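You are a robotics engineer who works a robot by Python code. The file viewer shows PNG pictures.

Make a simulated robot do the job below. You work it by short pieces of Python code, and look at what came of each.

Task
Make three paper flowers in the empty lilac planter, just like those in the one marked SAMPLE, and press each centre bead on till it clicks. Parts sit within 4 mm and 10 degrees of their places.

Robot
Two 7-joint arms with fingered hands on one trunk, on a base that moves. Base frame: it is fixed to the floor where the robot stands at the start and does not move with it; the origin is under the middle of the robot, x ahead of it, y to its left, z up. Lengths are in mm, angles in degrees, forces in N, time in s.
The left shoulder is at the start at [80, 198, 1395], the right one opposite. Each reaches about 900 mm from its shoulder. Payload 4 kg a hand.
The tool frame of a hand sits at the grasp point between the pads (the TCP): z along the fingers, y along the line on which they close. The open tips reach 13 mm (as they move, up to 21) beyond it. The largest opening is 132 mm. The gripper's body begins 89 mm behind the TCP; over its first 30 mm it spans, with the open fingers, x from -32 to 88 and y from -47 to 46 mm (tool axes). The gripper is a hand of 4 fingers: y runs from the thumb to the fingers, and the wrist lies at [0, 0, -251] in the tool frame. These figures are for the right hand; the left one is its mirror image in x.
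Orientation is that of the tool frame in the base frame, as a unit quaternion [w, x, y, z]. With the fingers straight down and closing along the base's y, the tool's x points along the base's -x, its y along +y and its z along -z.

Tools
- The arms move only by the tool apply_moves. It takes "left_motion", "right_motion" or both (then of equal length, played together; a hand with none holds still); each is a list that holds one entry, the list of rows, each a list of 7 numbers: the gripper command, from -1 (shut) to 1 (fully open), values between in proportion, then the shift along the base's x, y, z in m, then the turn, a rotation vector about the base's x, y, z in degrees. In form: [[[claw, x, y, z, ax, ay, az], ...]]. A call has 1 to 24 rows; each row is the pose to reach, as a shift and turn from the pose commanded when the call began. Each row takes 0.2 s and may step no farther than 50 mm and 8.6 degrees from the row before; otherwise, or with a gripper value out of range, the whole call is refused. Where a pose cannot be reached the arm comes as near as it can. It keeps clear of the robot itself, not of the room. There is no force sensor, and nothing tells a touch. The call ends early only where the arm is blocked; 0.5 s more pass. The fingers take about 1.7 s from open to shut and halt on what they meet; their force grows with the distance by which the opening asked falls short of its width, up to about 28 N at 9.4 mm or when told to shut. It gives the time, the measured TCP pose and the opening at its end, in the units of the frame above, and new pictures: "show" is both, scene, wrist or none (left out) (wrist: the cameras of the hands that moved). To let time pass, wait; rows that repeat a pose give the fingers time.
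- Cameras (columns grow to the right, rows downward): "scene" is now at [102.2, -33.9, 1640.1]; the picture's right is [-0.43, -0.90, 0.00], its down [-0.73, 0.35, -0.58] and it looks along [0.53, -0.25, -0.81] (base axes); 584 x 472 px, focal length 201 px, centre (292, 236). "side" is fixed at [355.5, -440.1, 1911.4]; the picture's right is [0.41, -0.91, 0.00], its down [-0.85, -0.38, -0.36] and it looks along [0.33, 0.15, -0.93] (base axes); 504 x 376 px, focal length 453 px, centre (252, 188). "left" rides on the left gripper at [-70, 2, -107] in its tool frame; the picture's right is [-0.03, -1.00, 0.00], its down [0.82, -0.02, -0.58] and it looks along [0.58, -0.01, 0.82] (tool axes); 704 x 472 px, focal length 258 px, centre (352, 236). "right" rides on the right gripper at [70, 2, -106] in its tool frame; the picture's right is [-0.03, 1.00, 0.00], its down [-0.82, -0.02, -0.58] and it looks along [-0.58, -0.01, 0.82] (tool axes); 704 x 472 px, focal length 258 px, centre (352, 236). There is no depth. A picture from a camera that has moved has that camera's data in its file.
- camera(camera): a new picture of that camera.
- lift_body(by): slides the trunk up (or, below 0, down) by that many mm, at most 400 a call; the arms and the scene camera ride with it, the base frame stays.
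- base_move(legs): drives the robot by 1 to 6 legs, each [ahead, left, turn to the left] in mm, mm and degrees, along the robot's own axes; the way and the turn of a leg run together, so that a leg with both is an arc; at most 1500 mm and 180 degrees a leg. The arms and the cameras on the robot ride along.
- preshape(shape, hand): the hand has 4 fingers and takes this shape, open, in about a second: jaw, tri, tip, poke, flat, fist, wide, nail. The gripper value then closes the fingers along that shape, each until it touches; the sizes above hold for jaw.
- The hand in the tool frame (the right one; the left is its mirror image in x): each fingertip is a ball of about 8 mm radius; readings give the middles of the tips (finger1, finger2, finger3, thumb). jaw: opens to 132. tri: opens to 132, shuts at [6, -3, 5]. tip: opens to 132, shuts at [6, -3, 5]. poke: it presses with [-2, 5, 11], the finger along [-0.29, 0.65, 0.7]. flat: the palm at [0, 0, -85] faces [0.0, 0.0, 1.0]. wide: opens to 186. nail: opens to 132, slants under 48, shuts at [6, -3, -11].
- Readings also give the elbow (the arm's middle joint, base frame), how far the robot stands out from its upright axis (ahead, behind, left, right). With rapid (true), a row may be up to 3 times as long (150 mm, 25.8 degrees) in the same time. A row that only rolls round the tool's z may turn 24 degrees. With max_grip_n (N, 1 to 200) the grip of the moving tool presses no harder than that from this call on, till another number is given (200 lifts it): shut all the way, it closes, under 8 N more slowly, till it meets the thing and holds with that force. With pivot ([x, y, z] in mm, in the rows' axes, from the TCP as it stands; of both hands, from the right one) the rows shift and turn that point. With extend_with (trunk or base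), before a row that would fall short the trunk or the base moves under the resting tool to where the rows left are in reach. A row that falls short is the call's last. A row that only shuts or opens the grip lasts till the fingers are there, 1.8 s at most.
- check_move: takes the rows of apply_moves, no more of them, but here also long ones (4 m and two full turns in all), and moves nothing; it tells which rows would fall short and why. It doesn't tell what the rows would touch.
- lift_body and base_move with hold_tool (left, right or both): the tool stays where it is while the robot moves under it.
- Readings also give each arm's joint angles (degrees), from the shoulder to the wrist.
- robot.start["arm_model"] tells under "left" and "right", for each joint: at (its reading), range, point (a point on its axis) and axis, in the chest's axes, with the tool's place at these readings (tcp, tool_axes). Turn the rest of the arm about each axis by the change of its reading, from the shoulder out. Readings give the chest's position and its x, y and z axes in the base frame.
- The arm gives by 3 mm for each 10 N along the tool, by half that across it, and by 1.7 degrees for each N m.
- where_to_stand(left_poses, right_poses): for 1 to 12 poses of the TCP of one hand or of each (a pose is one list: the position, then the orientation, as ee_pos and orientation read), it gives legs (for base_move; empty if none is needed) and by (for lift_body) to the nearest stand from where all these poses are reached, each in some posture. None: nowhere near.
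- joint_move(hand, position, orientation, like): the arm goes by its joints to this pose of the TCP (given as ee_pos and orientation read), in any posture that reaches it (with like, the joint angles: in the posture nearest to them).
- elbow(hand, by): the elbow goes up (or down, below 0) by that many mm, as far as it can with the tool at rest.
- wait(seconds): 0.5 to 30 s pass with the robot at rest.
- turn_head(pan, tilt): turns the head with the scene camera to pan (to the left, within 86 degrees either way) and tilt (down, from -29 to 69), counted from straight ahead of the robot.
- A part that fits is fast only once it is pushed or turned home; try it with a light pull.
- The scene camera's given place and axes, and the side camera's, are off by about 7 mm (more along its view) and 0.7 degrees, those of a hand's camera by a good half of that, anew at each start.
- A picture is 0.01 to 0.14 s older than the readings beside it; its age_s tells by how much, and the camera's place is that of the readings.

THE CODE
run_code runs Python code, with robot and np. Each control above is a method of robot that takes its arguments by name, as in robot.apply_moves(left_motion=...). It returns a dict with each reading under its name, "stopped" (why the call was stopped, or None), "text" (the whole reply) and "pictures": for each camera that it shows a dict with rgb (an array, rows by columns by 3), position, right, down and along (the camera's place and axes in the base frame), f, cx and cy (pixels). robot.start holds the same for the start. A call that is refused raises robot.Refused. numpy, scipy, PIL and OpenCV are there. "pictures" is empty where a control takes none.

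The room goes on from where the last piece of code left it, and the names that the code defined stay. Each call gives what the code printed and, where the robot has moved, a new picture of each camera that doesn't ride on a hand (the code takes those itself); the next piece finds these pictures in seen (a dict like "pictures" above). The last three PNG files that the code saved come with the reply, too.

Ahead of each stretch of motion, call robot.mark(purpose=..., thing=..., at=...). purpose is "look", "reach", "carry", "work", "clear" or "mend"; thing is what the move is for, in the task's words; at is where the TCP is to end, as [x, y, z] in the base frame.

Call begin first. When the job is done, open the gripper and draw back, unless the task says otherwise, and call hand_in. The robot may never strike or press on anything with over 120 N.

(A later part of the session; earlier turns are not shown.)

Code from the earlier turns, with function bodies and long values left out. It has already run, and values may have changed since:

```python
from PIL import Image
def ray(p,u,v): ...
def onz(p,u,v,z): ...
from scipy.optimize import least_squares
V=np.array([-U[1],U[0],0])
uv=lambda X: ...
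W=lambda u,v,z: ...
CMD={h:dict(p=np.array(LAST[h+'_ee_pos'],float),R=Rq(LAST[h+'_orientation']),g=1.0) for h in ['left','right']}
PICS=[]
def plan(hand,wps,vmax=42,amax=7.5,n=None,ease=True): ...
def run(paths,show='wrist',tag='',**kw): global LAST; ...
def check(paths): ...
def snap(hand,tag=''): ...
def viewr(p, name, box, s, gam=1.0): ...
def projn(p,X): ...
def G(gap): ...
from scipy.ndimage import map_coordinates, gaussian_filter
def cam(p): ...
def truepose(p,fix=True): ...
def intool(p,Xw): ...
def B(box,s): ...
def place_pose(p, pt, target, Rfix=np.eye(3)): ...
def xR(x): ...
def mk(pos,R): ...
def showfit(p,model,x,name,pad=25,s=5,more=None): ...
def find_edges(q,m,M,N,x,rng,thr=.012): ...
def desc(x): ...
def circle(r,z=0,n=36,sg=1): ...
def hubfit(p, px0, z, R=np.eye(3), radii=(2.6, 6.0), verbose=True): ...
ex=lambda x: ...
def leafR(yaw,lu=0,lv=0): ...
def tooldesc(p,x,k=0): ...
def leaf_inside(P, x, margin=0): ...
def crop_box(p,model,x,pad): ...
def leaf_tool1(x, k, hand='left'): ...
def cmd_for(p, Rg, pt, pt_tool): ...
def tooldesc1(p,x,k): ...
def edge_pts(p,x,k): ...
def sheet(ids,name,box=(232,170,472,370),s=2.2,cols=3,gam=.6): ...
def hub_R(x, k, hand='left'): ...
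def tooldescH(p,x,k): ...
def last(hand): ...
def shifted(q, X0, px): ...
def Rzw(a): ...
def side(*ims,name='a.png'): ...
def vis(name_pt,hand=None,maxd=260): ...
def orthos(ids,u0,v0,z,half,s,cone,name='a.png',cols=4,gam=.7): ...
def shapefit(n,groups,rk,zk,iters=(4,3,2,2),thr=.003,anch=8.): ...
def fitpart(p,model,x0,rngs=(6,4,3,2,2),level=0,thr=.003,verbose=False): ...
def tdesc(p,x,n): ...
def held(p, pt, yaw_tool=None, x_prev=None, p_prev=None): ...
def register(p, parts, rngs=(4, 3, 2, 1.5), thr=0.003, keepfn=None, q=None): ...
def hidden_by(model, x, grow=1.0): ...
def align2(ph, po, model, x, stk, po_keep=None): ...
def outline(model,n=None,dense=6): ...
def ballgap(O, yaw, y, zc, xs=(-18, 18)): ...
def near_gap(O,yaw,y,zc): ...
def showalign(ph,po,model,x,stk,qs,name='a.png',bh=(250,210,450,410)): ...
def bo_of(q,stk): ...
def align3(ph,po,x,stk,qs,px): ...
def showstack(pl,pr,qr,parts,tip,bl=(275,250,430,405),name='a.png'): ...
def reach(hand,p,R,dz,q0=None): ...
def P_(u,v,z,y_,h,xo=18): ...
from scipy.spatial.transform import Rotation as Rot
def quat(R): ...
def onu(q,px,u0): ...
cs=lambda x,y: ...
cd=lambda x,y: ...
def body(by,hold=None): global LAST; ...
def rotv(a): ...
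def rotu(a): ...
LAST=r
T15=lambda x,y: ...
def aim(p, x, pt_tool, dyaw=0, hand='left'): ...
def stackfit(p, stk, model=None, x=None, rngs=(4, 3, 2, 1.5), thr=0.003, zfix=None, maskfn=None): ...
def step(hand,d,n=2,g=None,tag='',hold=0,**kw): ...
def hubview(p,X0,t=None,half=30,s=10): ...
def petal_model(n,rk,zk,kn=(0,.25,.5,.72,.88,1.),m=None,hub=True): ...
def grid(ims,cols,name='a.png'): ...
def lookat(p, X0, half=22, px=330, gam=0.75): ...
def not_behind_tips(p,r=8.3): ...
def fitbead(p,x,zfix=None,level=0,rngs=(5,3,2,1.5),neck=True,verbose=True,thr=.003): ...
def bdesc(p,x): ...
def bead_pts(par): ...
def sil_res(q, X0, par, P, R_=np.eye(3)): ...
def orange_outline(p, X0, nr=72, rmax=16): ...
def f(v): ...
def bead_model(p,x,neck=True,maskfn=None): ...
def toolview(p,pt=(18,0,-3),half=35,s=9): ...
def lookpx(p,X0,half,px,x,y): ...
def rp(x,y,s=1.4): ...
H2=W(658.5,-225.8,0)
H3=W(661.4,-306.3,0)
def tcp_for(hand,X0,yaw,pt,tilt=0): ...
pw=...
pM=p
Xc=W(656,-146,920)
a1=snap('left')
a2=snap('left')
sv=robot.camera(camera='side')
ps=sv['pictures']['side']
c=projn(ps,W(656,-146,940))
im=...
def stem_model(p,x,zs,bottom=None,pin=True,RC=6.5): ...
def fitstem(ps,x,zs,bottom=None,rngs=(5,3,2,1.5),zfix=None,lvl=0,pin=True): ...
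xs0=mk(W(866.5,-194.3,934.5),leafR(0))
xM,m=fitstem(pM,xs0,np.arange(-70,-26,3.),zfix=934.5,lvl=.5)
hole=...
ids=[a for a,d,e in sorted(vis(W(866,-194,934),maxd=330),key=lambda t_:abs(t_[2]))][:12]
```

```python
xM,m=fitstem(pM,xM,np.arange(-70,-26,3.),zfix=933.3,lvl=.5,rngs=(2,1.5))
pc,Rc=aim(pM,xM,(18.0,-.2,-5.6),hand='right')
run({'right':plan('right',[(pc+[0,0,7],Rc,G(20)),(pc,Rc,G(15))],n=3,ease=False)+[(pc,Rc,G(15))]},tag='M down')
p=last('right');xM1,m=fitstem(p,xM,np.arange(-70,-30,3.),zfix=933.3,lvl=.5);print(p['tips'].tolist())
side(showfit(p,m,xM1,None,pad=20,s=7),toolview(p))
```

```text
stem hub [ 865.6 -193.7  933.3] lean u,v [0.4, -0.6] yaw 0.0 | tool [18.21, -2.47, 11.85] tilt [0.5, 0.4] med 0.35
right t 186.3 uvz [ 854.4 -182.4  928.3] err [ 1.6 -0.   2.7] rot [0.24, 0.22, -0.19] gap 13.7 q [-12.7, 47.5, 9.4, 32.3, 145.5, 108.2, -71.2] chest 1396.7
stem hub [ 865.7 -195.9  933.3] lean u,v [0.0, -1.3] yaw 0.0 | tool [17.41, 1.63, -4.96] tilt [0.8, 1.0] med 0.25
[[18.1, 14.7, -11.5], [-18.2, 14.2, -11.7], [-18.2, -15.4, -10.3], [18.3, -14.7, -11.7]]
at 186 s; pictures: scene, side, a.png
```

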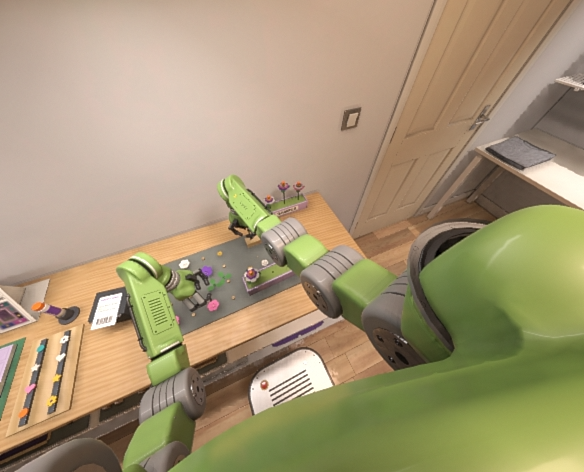

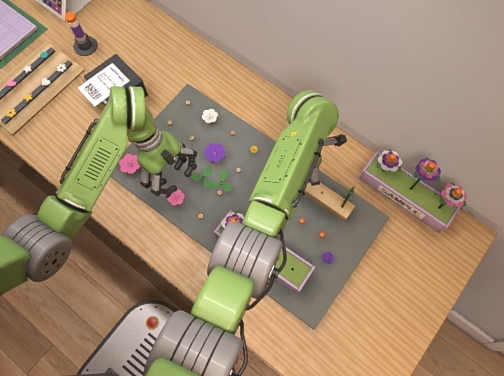

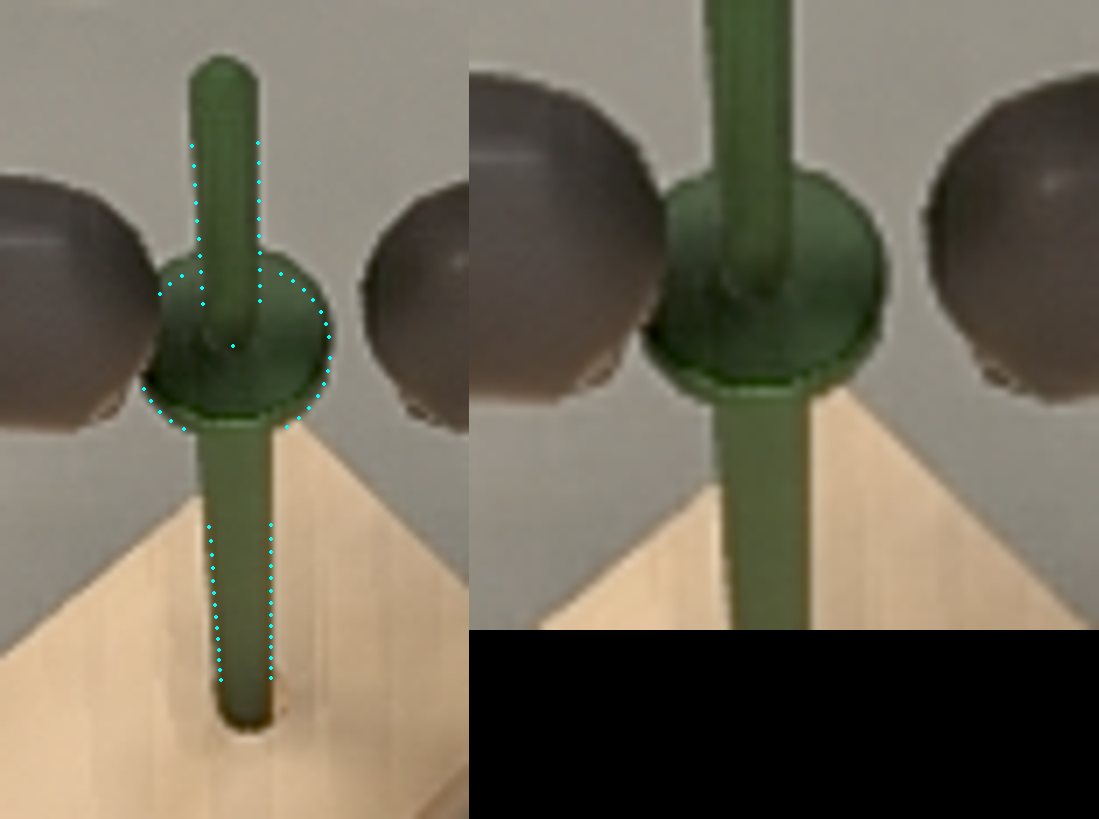

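```python
c=CMD['right'];p0=c['p']+c['R']@np.array([-.4,1.3,.6]);R_=c['R']
run({'right':[(p0,R_,c['g']),(p0,R_,c['g']),(p0,R_,-1)]+[(p0,R_,-1)]*3},tag='M close',max_grip_n=2.5)
p=last('right');xM2,m=fitstem(p,xM1,np.arange(-70,-30,3.),zfix=933.3,lvl=.2);print(p['tips'].tolist())
side(showfit(p,m,xM2,None,pad=20,s=7),toolview(p))
```

```text
right t 188.0 uvz [ 853.  -182.1  928.1] err [1.4 1.  3.1] rot [0.24, 0.22, -0.19] gap 2.7 q [-12.7, 47.0, 9.8, 32.6, 145.3, 108.5, -71.4] chest 1396.7
stem hub [ 866.4 -194.8  933.3] lean u,v [1.1, -1.9] yaw 0.1 | tool [17.64, 0.61, -5.36] tilt [2.0, 0.7] med 0.33
[[18.4, 8.0, -12.1], [-17.3, 7.2, -10.7], [-17.3, -7.0, -11.2], [19.7, -11.4, -10.7]]
at 188 s; pictures: scene, side, a.png
```

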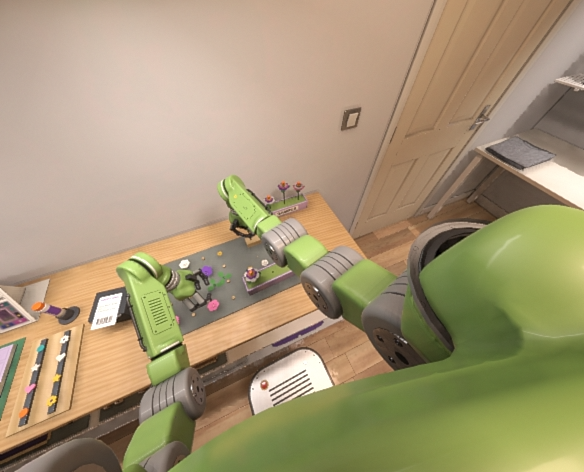

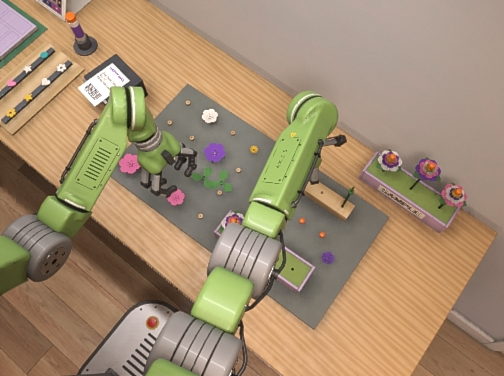

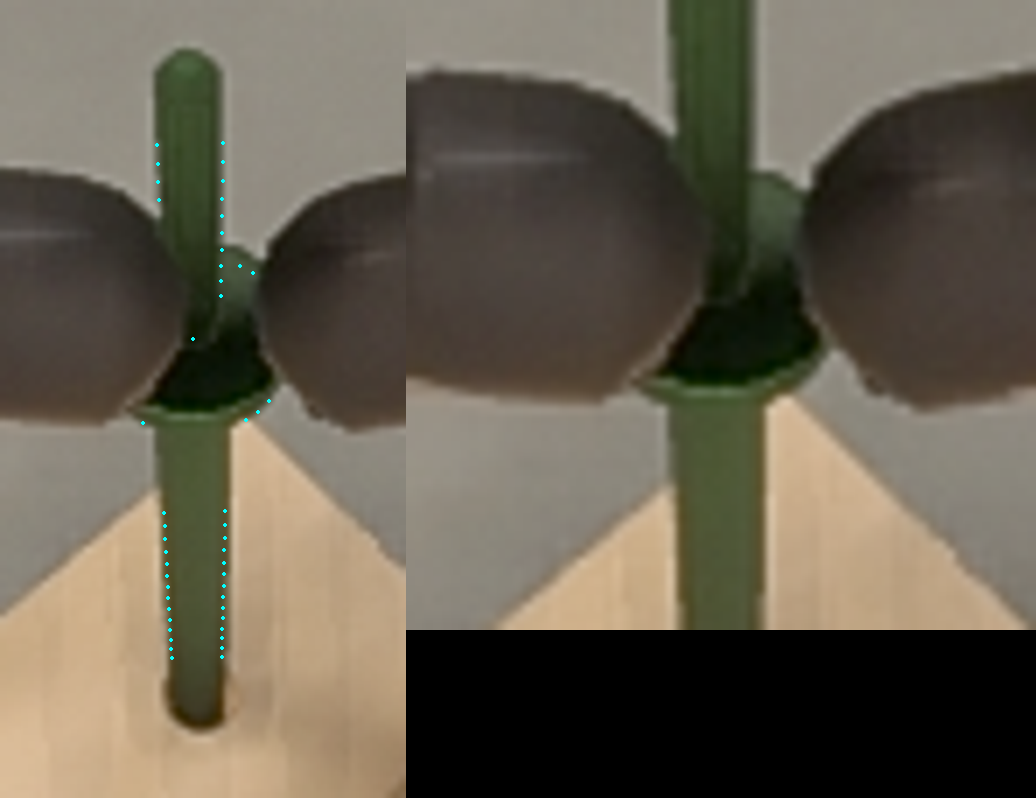

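```python
c=CMD['right'];R_=c['R'];p0=c['p']+R_@np.array([-1.6,0.2,3.0])
robot.mark(purpose='mend',thing='medium stem: pinch under the collar',at=[float(a) for a in p0])
run({'right':[(c['p'],R_,G(16)),(p0,R_,G(16)),(p0,R_,G(16))]},tag='M down2',max_grip_n=200)
p=last('right');xM1,m=fitstem(p,xM,np.arange(-70,-30,3.),zfix=931,lvl=.5);print(p['tips'].tolist())
side(showfit(p,m,xM1,None,pad=20,s=7),toolview(p))
```

```text
right t 190.0 uvz [ 852.1 -181.8  923.7] err [1.8 0.4 1.7] rot [0.29, 0.33, -0.19] gap 16.1 q [-12.8, 47.3, 9.2, 32.4, 145.7, 107.7, -70.9] chest 1396.6
stem hub [ 864.7 -195.5  931. ] lean u,v [-0.6, -1.9] yaw 0.0 | tool [17.68, 2.05, -6.99] tilt [0.7, 1.9] med 0.34
[[18.1, 15.5, -10.7], [-18.6, 15.0, -10.4], [-18.2, -15.9, -11.2], [19.2, -16.2, -10.6]]
at 190 s; pictures: scene, side, a.png
```

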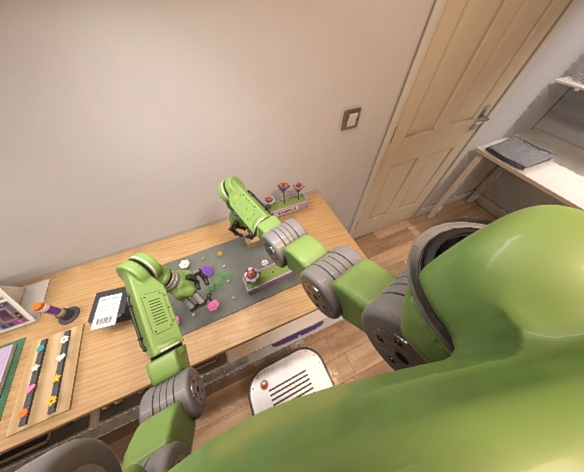

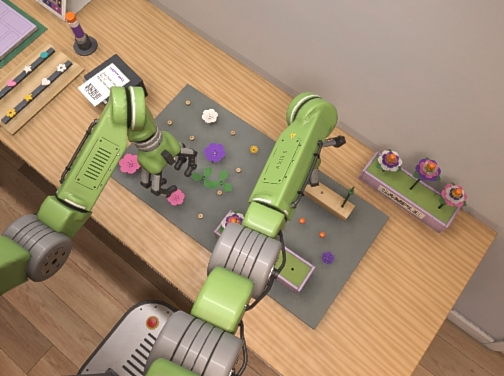

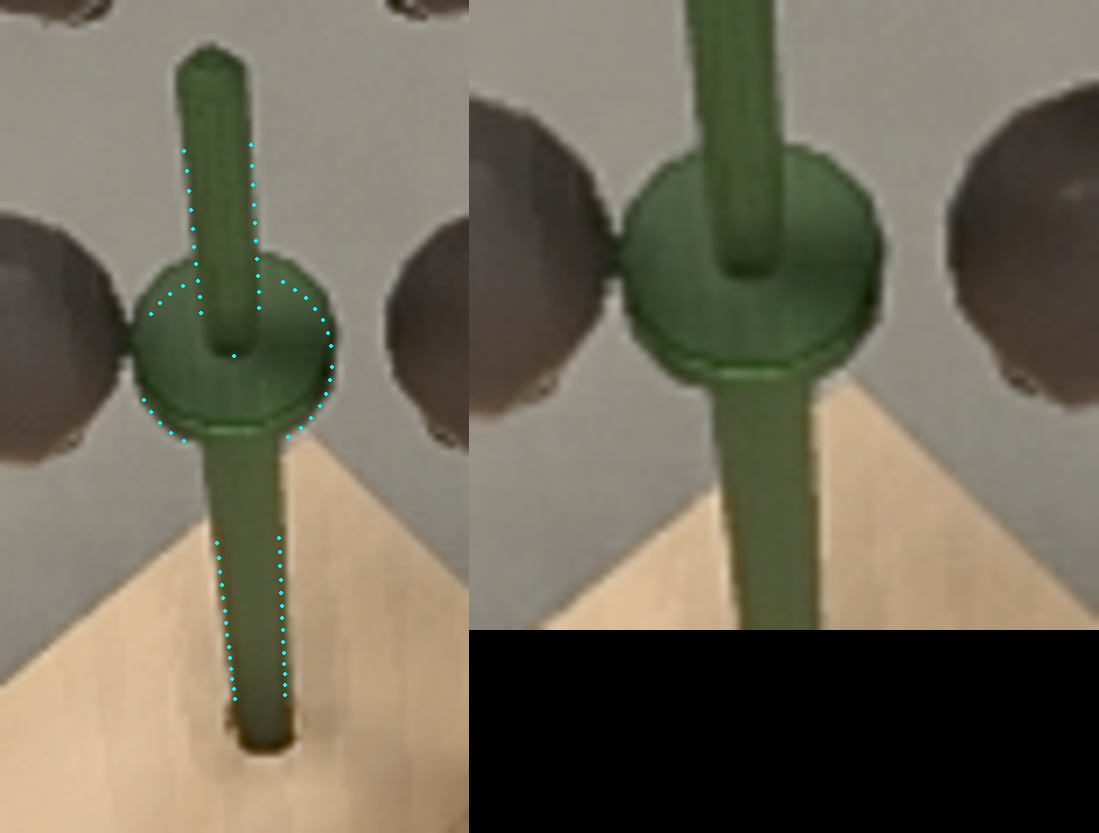

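```python
c=CMD['right'];R_=c['R'];p0=c['p']+R_@np.array([-1.0,0,-.3])
robot.mark(purpose='reach',thing='medium stem: pinch under the collar',at=[float(a) for a in p0])
run({'right':[(p0,R_,c['g']),(p0,R_,-1)]+[(p0,R_,-1)]*3},tag='M close2',max_grip_n=2.5)
p=last('right');xM2,m=fitstem(p,xM1,np.arange(-70,-30,3.),zfix=931,lvl=.1);print(p['tips'].tolist())
side(showfit(p,m,xM2,None,pad=20,s=7),toolview(p))
```

```text
right t 191.4 uvz [ 850.9 -181.7  924.8] err [ 1.4 -0.2  2.5] rot [0.24, 0.22, -0.19] gap 5.6 q [-12.9, 46.7, 9.7, 32.8, 145.5, 108.2, -71.1] chest 1396.7
stem hub [ 866.  -195.3  931. ] lean u,v [-3.9, -0.2] yaw -0.1 | tool [20.15, 1.34, -6.09] tilt [-3.0, 2.7] med 0.44
[[17.7, 12.0, -11.0], [-17.9, 6.7, -10.7], [-17.8, -6.6, -11.5], [18.3, -12.6, -11.8]]
at 191 s; pictures: scene, side, a.png
```

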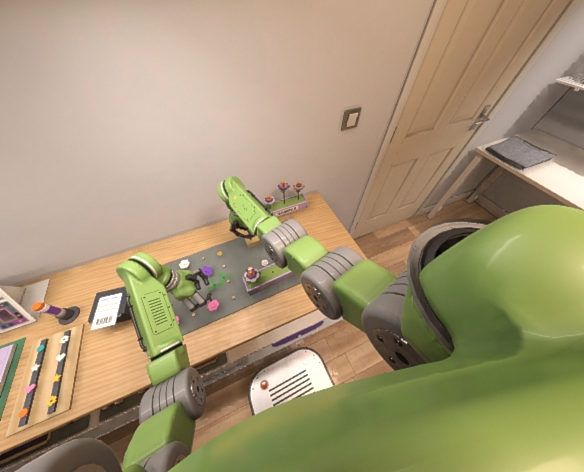

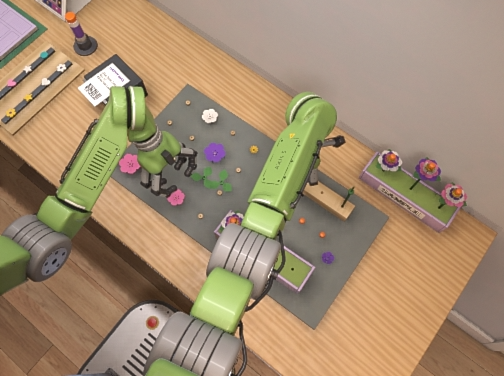

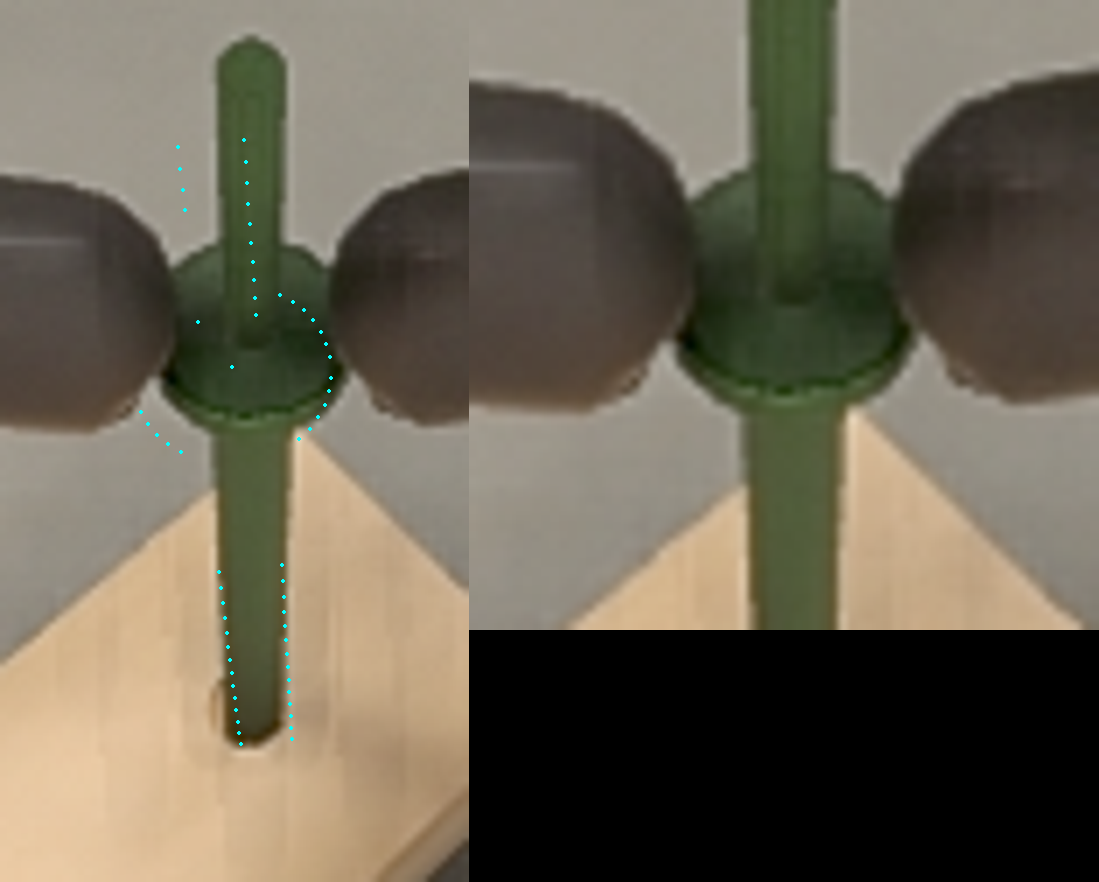

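```python
robot.mark(purpose='carry',thing='medium stem to the right-hand hole of the planter',at=[float(a) for a in H3+W(-14,12,950)])
pa=p
def stem_tool(p,pt=(17.6,-.1,-6),tilt=(0,0)):
    tp,Rt=truepose(p);n=np.array([np.sin(np.radians(tilt[0])),np.sin(np.radians(tilt[1])),0]);n[2]=-np.sqrt(1-n@n);a=np.cross([0,1.,0],n);a/=np.linalg.norm(a)
    return mk(tp+Rt@np.array(pt,float),Rt@np.c_[a,np.cross(n,a),n])
step('right',W(0,0,20),n=3,tag='M lift',hold=1)
p=last('right');x0=stem_tool(p);xM3,m=fitstem(p,x0,np.arange(-90,-30,3.),zfix=x0[2],lvl=.1,rngs=(4,3,2,1.5));print(p['tips'].tolist())
side(showfit(p,m,xM3,None,pad=20,s=7),toolview(pa),toolview(p))
```

```text
right t 192.4 uvz [ 850.6 -181.8  945.2] err [ 1.1 -0.2  2.9] rot [0.34, 0.17, -0.19] gap 4.4 q [-12.9, 44.5, 13.8, 34.7, 142.8, 113.5, -73.7] chest 1396.6
stem hub [ 864.9 -194.6  952.4] lean u,v [1.7, -1.6] yaw 139.9 | tool [19.69, 0.38, -6.01] tilt [2.3, 0.1] med 0.36
[[17.7, 12.0, -11.0], [-17.9, 6.7, -10.7], [-17.8, -6.6, -11.5], [18.8, -12.1, -11.1]]
at 192 s; pictures: scene, side, a.png
```

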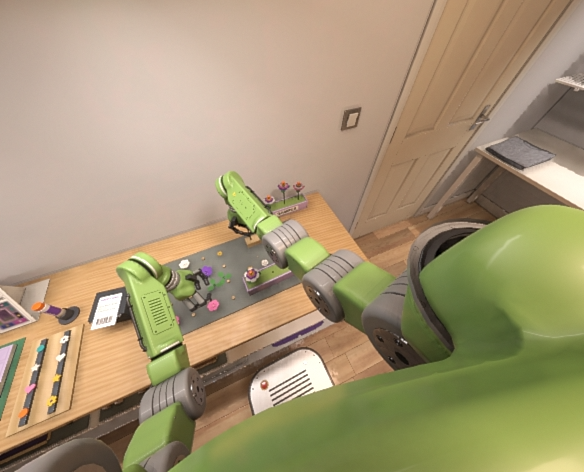

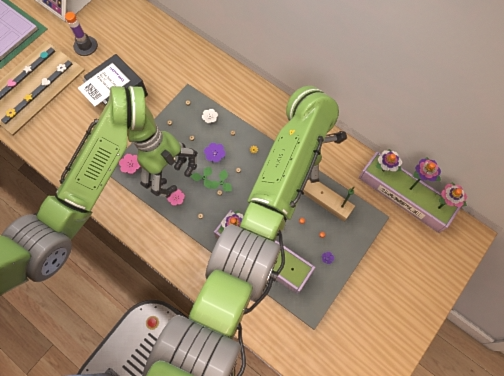

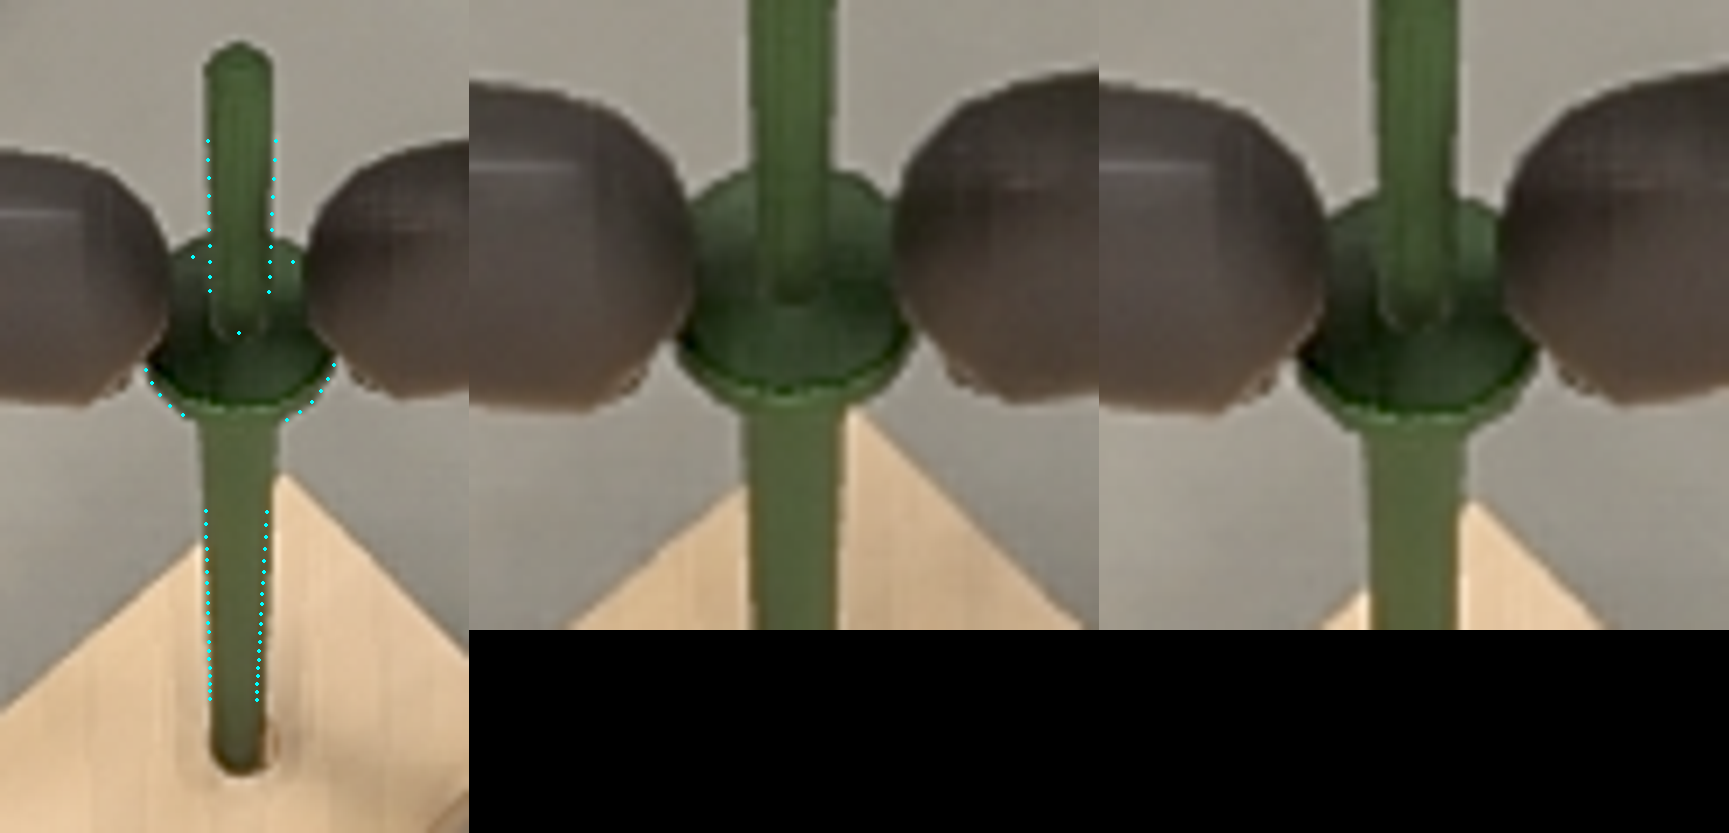

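```python
pa=p
step('right',W(0,0,6),n=3,tag='M lift2',hold=1)
p=last('right');print(p['tips'].tolist())
side(toolview(pa,half=45,s=9),toolview(p,half=45,s=9))
```

```text
right t 193.4 uvz [ 850.6 -181.5  951. ] err [1.1 0.1 2.7] rot [0.29, 0.33, -0.19] gap 4.4 q [-12.8, 44.3, 14.6, 34.8, 142.2, 114.7, -74.4] chest 1396.6
[[17.7, 12.0, -11.0], [-17.9, 6.7, -10.7], [-17.8, -6.6, -11.5], [18.8, -12.1, -11.1]]
at 193 s; pictures: scene, side, a.png
```

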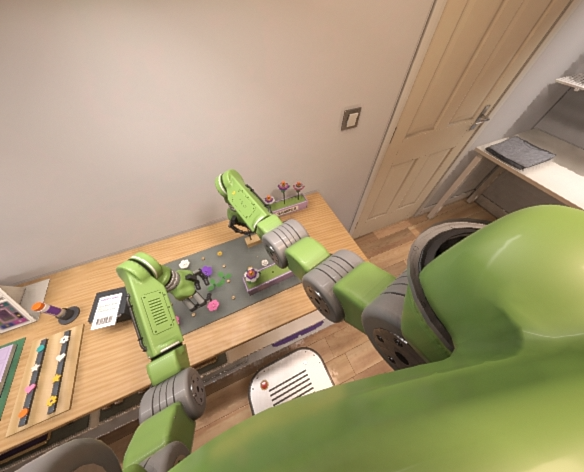

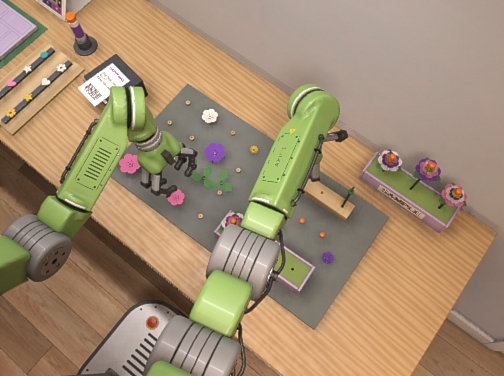

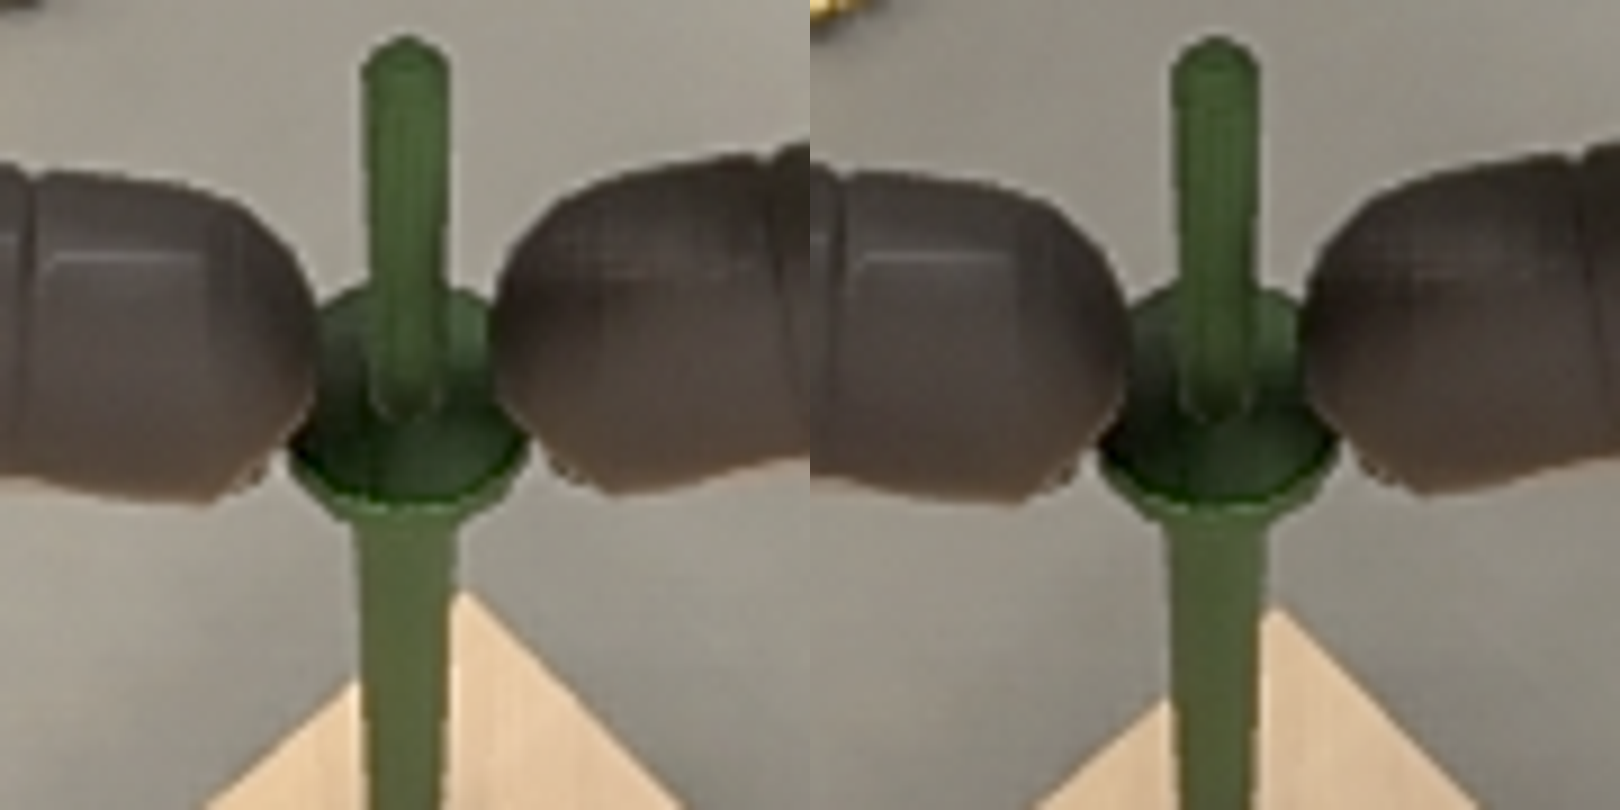

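```python
pa=p
tp,Rt=truepose(p);foot=tp+Rt@np.array([18.3,0,99.])
pc,Rc=place_pose(p,foot,H3+W(5.8,6.9,876.7+8))
p0=CMD['right']['p']
pr_=plan('right',[(p0+[0,0,16],Rc),(p0+W(-22,-12,41),Rc),(pc+W(35,20,9),Rc),(pc,Rc)],vmax=28)
r=check({'right':pr_})
if 'every row is in reach' in r['text']:
    run({'right':pr_},tag='M beside')
    p=last('right');pw=snap('left')
    x0=stem_tool(p,(18.3,0,-4.3))
    side(hubview(p,x0[:3]-[0,0,35],None,70,6),hubview(p,H3+[0,0,878],None,25,16))
```

```text
10 rows: every row is in reach
right fingertips at the last pose, as now bent (base frame): [[574.0, -449.0, 995.0], [556.0, -417.0, 995.0], [567.0, -409.0, 996.0], [593.0, -435.0, 995.0]]
right t 196.0 uvz [ 653.7 -288.4  984.5] err [ 1.4 -1.6  3.6] rot [0.34, 0.17, -0.19] gap 4.0 q [-3.8, -21.6, 66.0, 69.6, 117.8, 150.7, -107.8] chest 1397.1
at 196 s; pictures: scene, side, a.png
```

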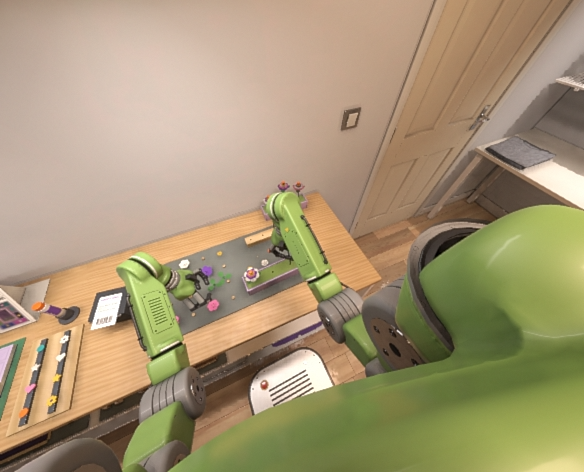

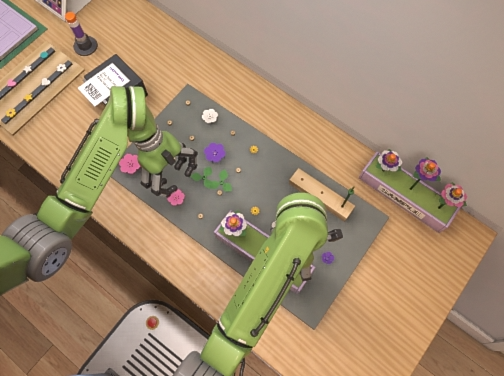

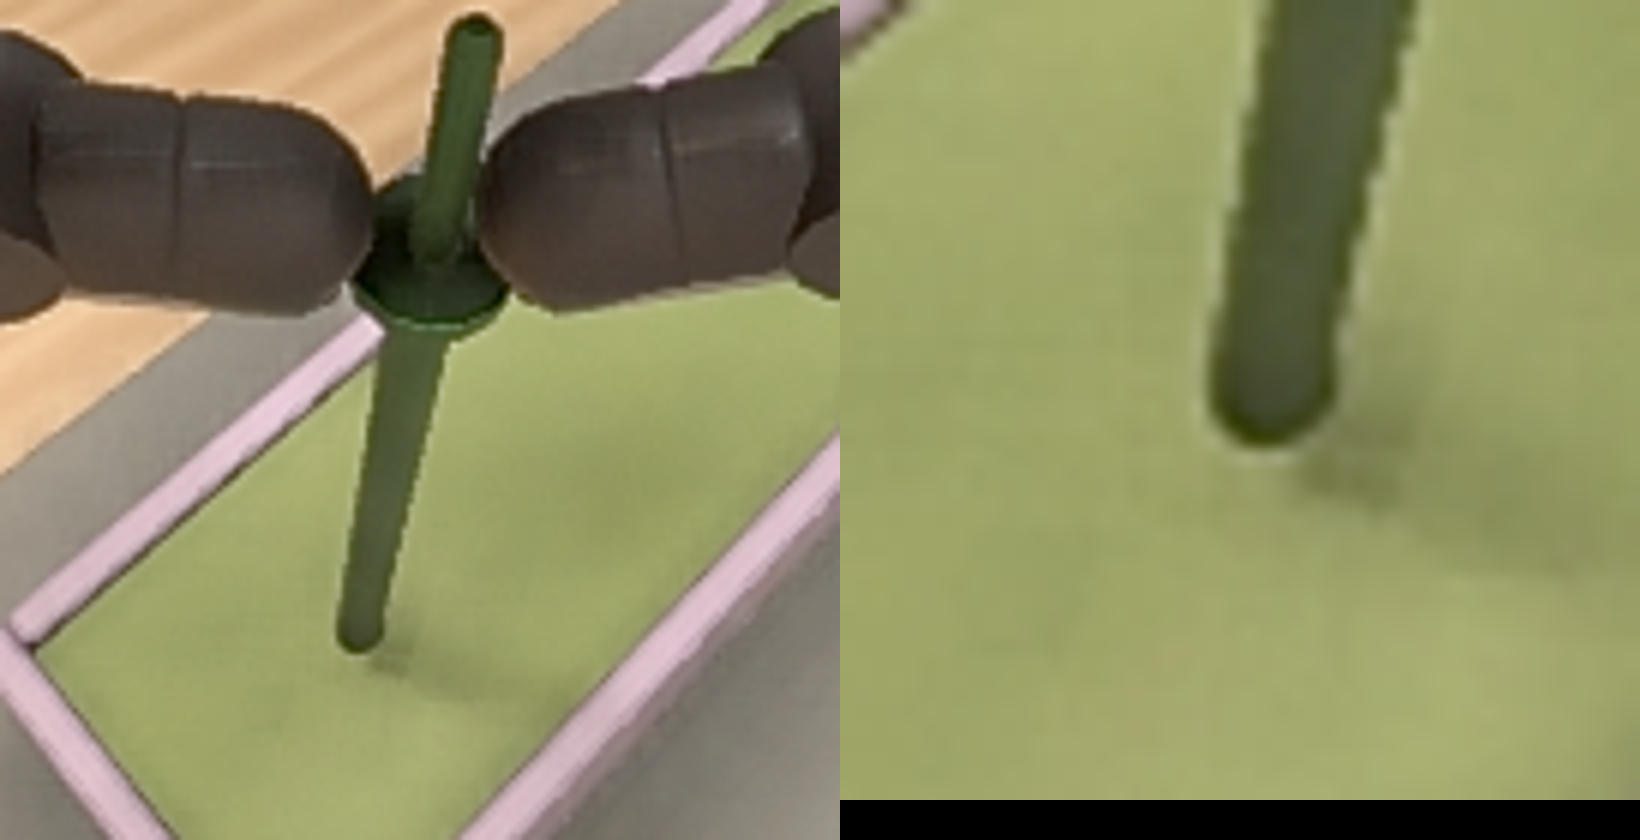

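```python
def pxof(p,X0,half,s,x,y):
    c=np.array([704,472])-projn(cam(p),X0);return B((int(c[0])-half,int(c[1])-half),s)(x,y)
def stem_from_px(p,pc_,pf,L,ztool):
    # collar centre pixel, foot pixel, known length
    tp,Rt=truepose(p);q=cam(p);o,d=ray(q,*pc_);c=o+d*((ztool-(o-tp)@Rt[:,2])/(d@Rt[:,2]))
    o,d=ray(q,*pf);b=(o-c)@d;t_=-b+np.sqrt(b*b-((o-c)@(o-c)-L*L));f=o+d*t_;n=(c-f)/L;a=np.cross(V,n);a/=np.linalg.norm(a)
    return mk(c,np.c_[a,np.cross(n,a),n]),f
pM2=p
xq,foot=stem_from_px(p,pxof(p,x0[:3]-[0,0,35],70,6,433,252),pxof(p,H3+[0,0,878],25,16,1272-840,385),103.5,-4.3)
print(desc(xq),uv(foot),intool(p,xq[:3]),intool(p,foot))
hole=onz(cam(p),*pxof(p,H3+[0,0,878],25,16,1272-840,385),876.7);print('hole on the same ray',uv(hole))
# h2 as seen in this picture, to check the planter's place
h2=hubfit(p,projn(cam(p),H2+[0,0,876.7]),876.7,radii=(3.3,))
side(viewr(p,None,(152,60,704,472),2,.8),lookat(pw,H3+[0,0,925],70,800))
```

```text
hub [ 667.9 -299.5  988.7] lean u,v [2.6, 3.7] yaw 0.0 [ 663.1 -306.1  885.5] [18.5 -0.6 -4.3] [19.4  7.6 98.9]
hole on the same ray [ 661.2 -304.7  876.7]
hubfit [ 658.8 -225.8  876.7] edge offs px [-0.75] med 0.24 n 23
at 196 s; pictures: a.png
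```

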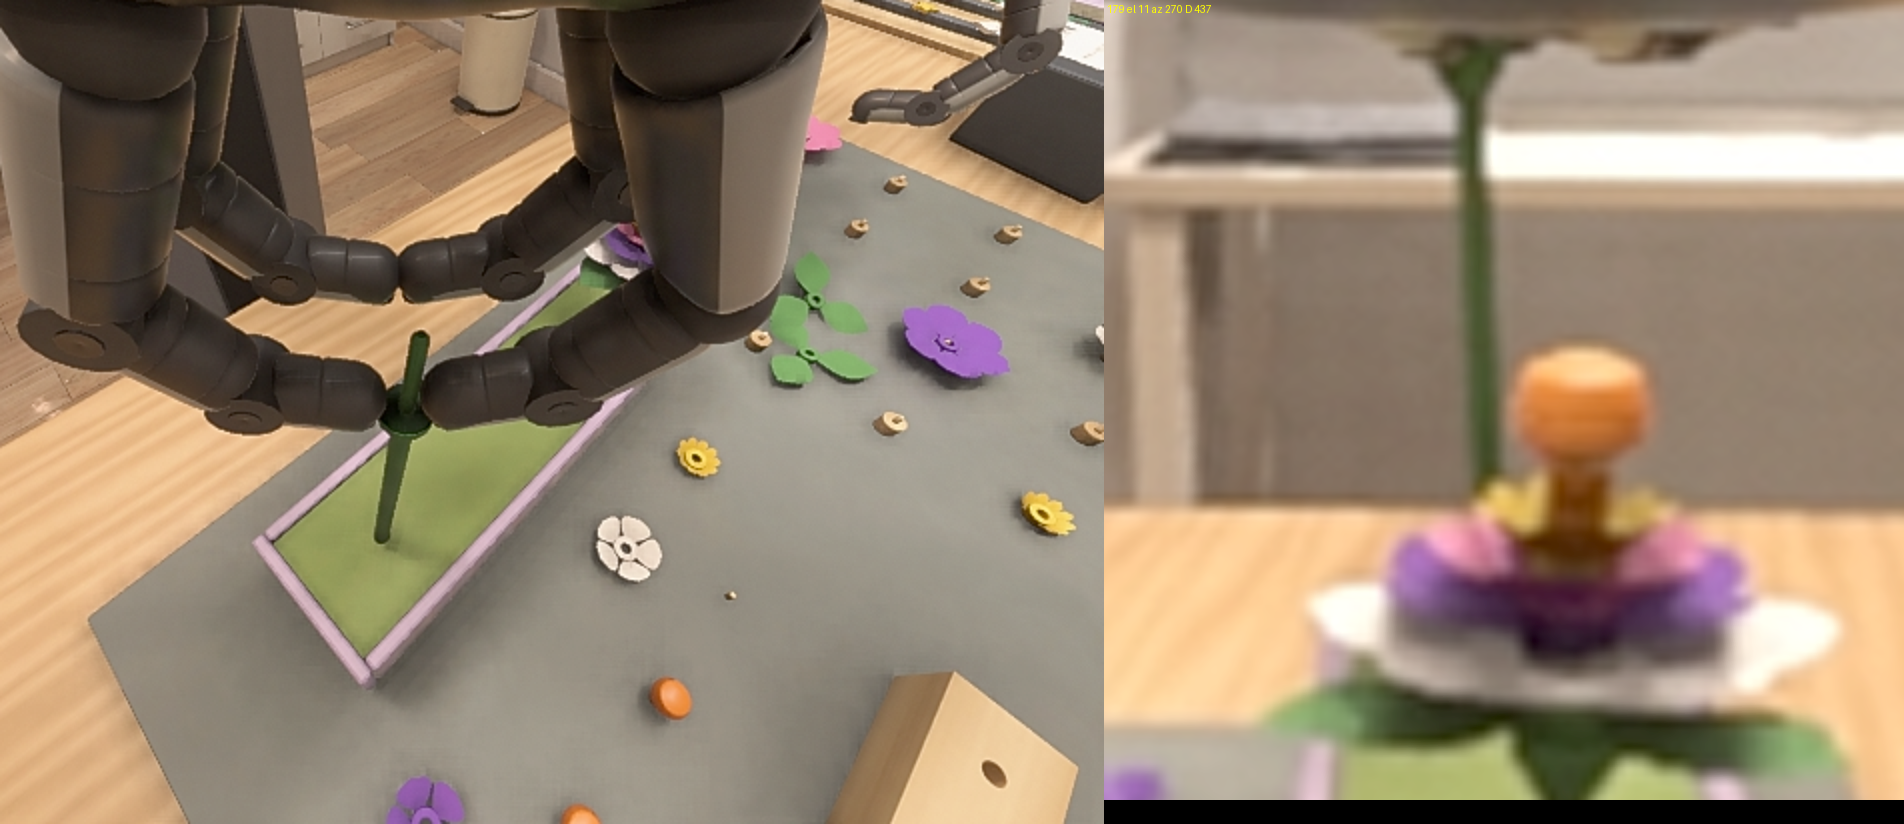

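```python
def upright(n,k=1.):
    ax=np.cross(n,[0,0,1.]);return Rot.from_rotvec(ax/np.linalg.norm(ax)*np.arccos(n[2])*k).as_matrix()
Rfix=upright(xR(xq)[:,2])
pc,Rc=place_pose(pM2,foot,W(661.2,-304.9,876.7+4),Rfix)
run({'right':plan('right',[(pc,Rc)],n=3,ease=False)},tag='M over')
p=last('right');pw=snap('left')
x0=held(p,None,x_prev=xq,p_prev=pM2);f0=x0[:3]-103.5*xR(x0)[:,2];print(uv(f0))
side(hubview(p,x0[:3]-[0,0,35],None,70,6),hubview(p,H3+[0,0,878],None,15,26),lookat(pw,H3+[0,0,945],50,300))
```

```text
right t 197.2 uvz [ 647.3 -292.9  979.7] err [ 1.5 -0.9  3.2] rot [0.33, 0.29, 0.3] gap 1.5 q [-0.8, -23.9, 62.5, 76.5, 124.6, 147.2, -106.9] chest 1396.4
[ 661.4 -303.8  879.5]
at 197 s; pictures: scene, side, a.png
```

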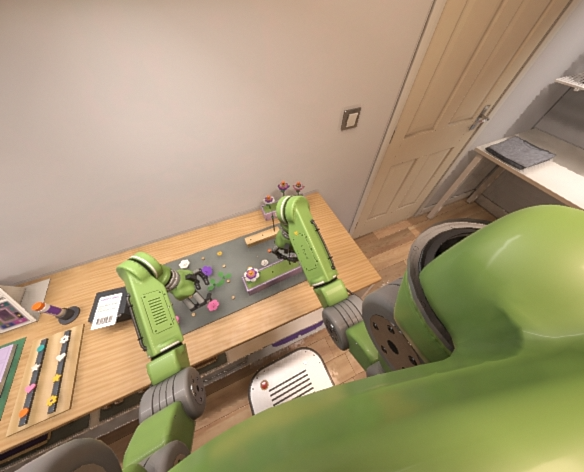

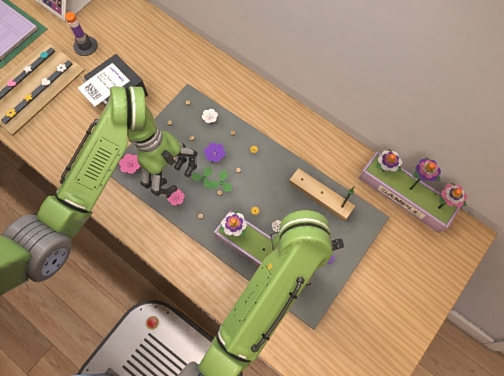

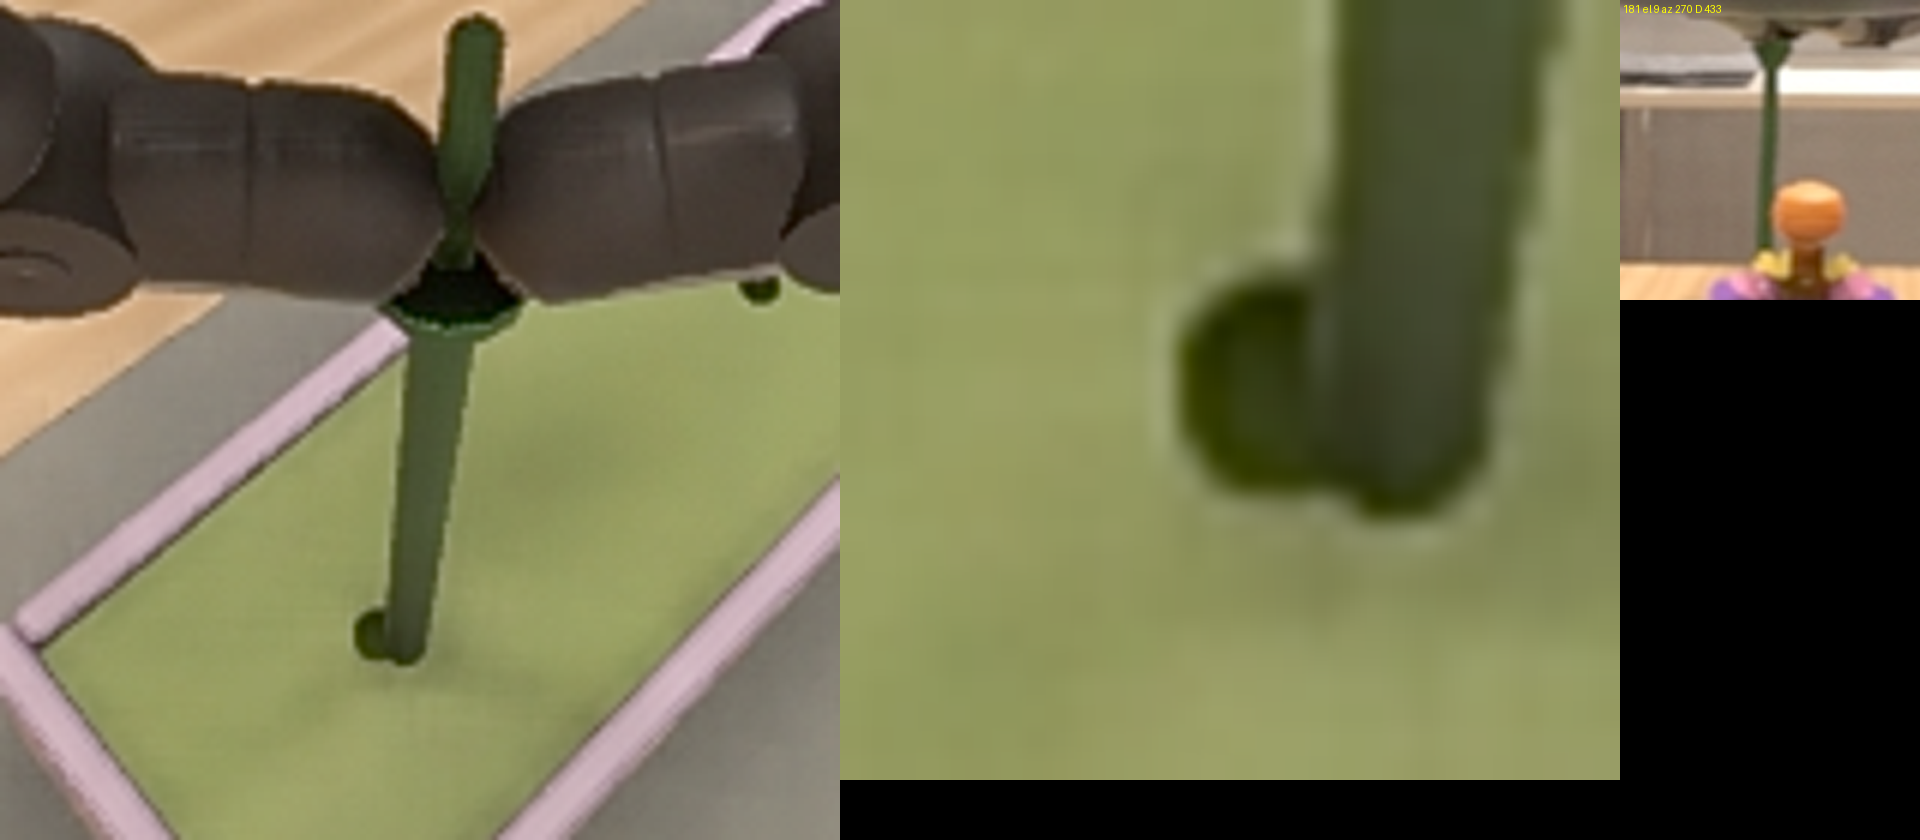

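```python
print(p['tips'].tolist())
pM3=p
xq,foot=stem_from_px(p,pxof(p,x0[:3]-[0,0,35],70,6,455,255),pxof(p,H3+[0,0,878],15,26,1399-840,430),103.5,-2.8)
hole=onz(cam(p),*pxof(p,H3+[0,0,878],15,26,1290-840,385),876.7)
print(desc(xq),uv(foot),uv(hole),intool(p,xq[:3]))
d=hole-foot;d[2]=0
c=CMD['right']
run({'right':[(c['p']+d*.5+[0,0,1.5],c['R'],c['g']),(c['p']+d+[0,0,1.5],c['R'],c['g'])]},tag='M over2')
p=last('right');print(p['tips'].tolist())
side(hubview(p,x0[:3]-[0,0,35],None,70,6),hubview(p,H3+[0,0,878],None,15,26))
```

```text
[[17.8, 7.7, -12.6], [-18.7, 5.9, -11.0], [-18.1, -6.8, -10.3], [17.5, -9.0, -10.6]]
hub [ 661.5 -303.8  981.5] lean u,v [-2.0, -0.4] yaw 0.0 [ 665. -303.  878.] [ 661.6 -304.4  876.7] [18.5 -0.5 -2.8]
right t 198.1 uvz [ 642.7 -295.1  981.1] err [ 0.3 -1.7  3.1] rot [0.33, 0.29, 0.3] gap 0.0 q [-0.5, -24.9, 63.3, 77.0, 124.2, 147.7, -107.5] chest 1396.4
[[17.8, 7.7, -12.6], [-17.4, 6.2, -10.3], [-17.7, -6.3, -10.3], [18.9, -9.1, -10.9]]
at 198 s; pictures: scene, side, a.png
```

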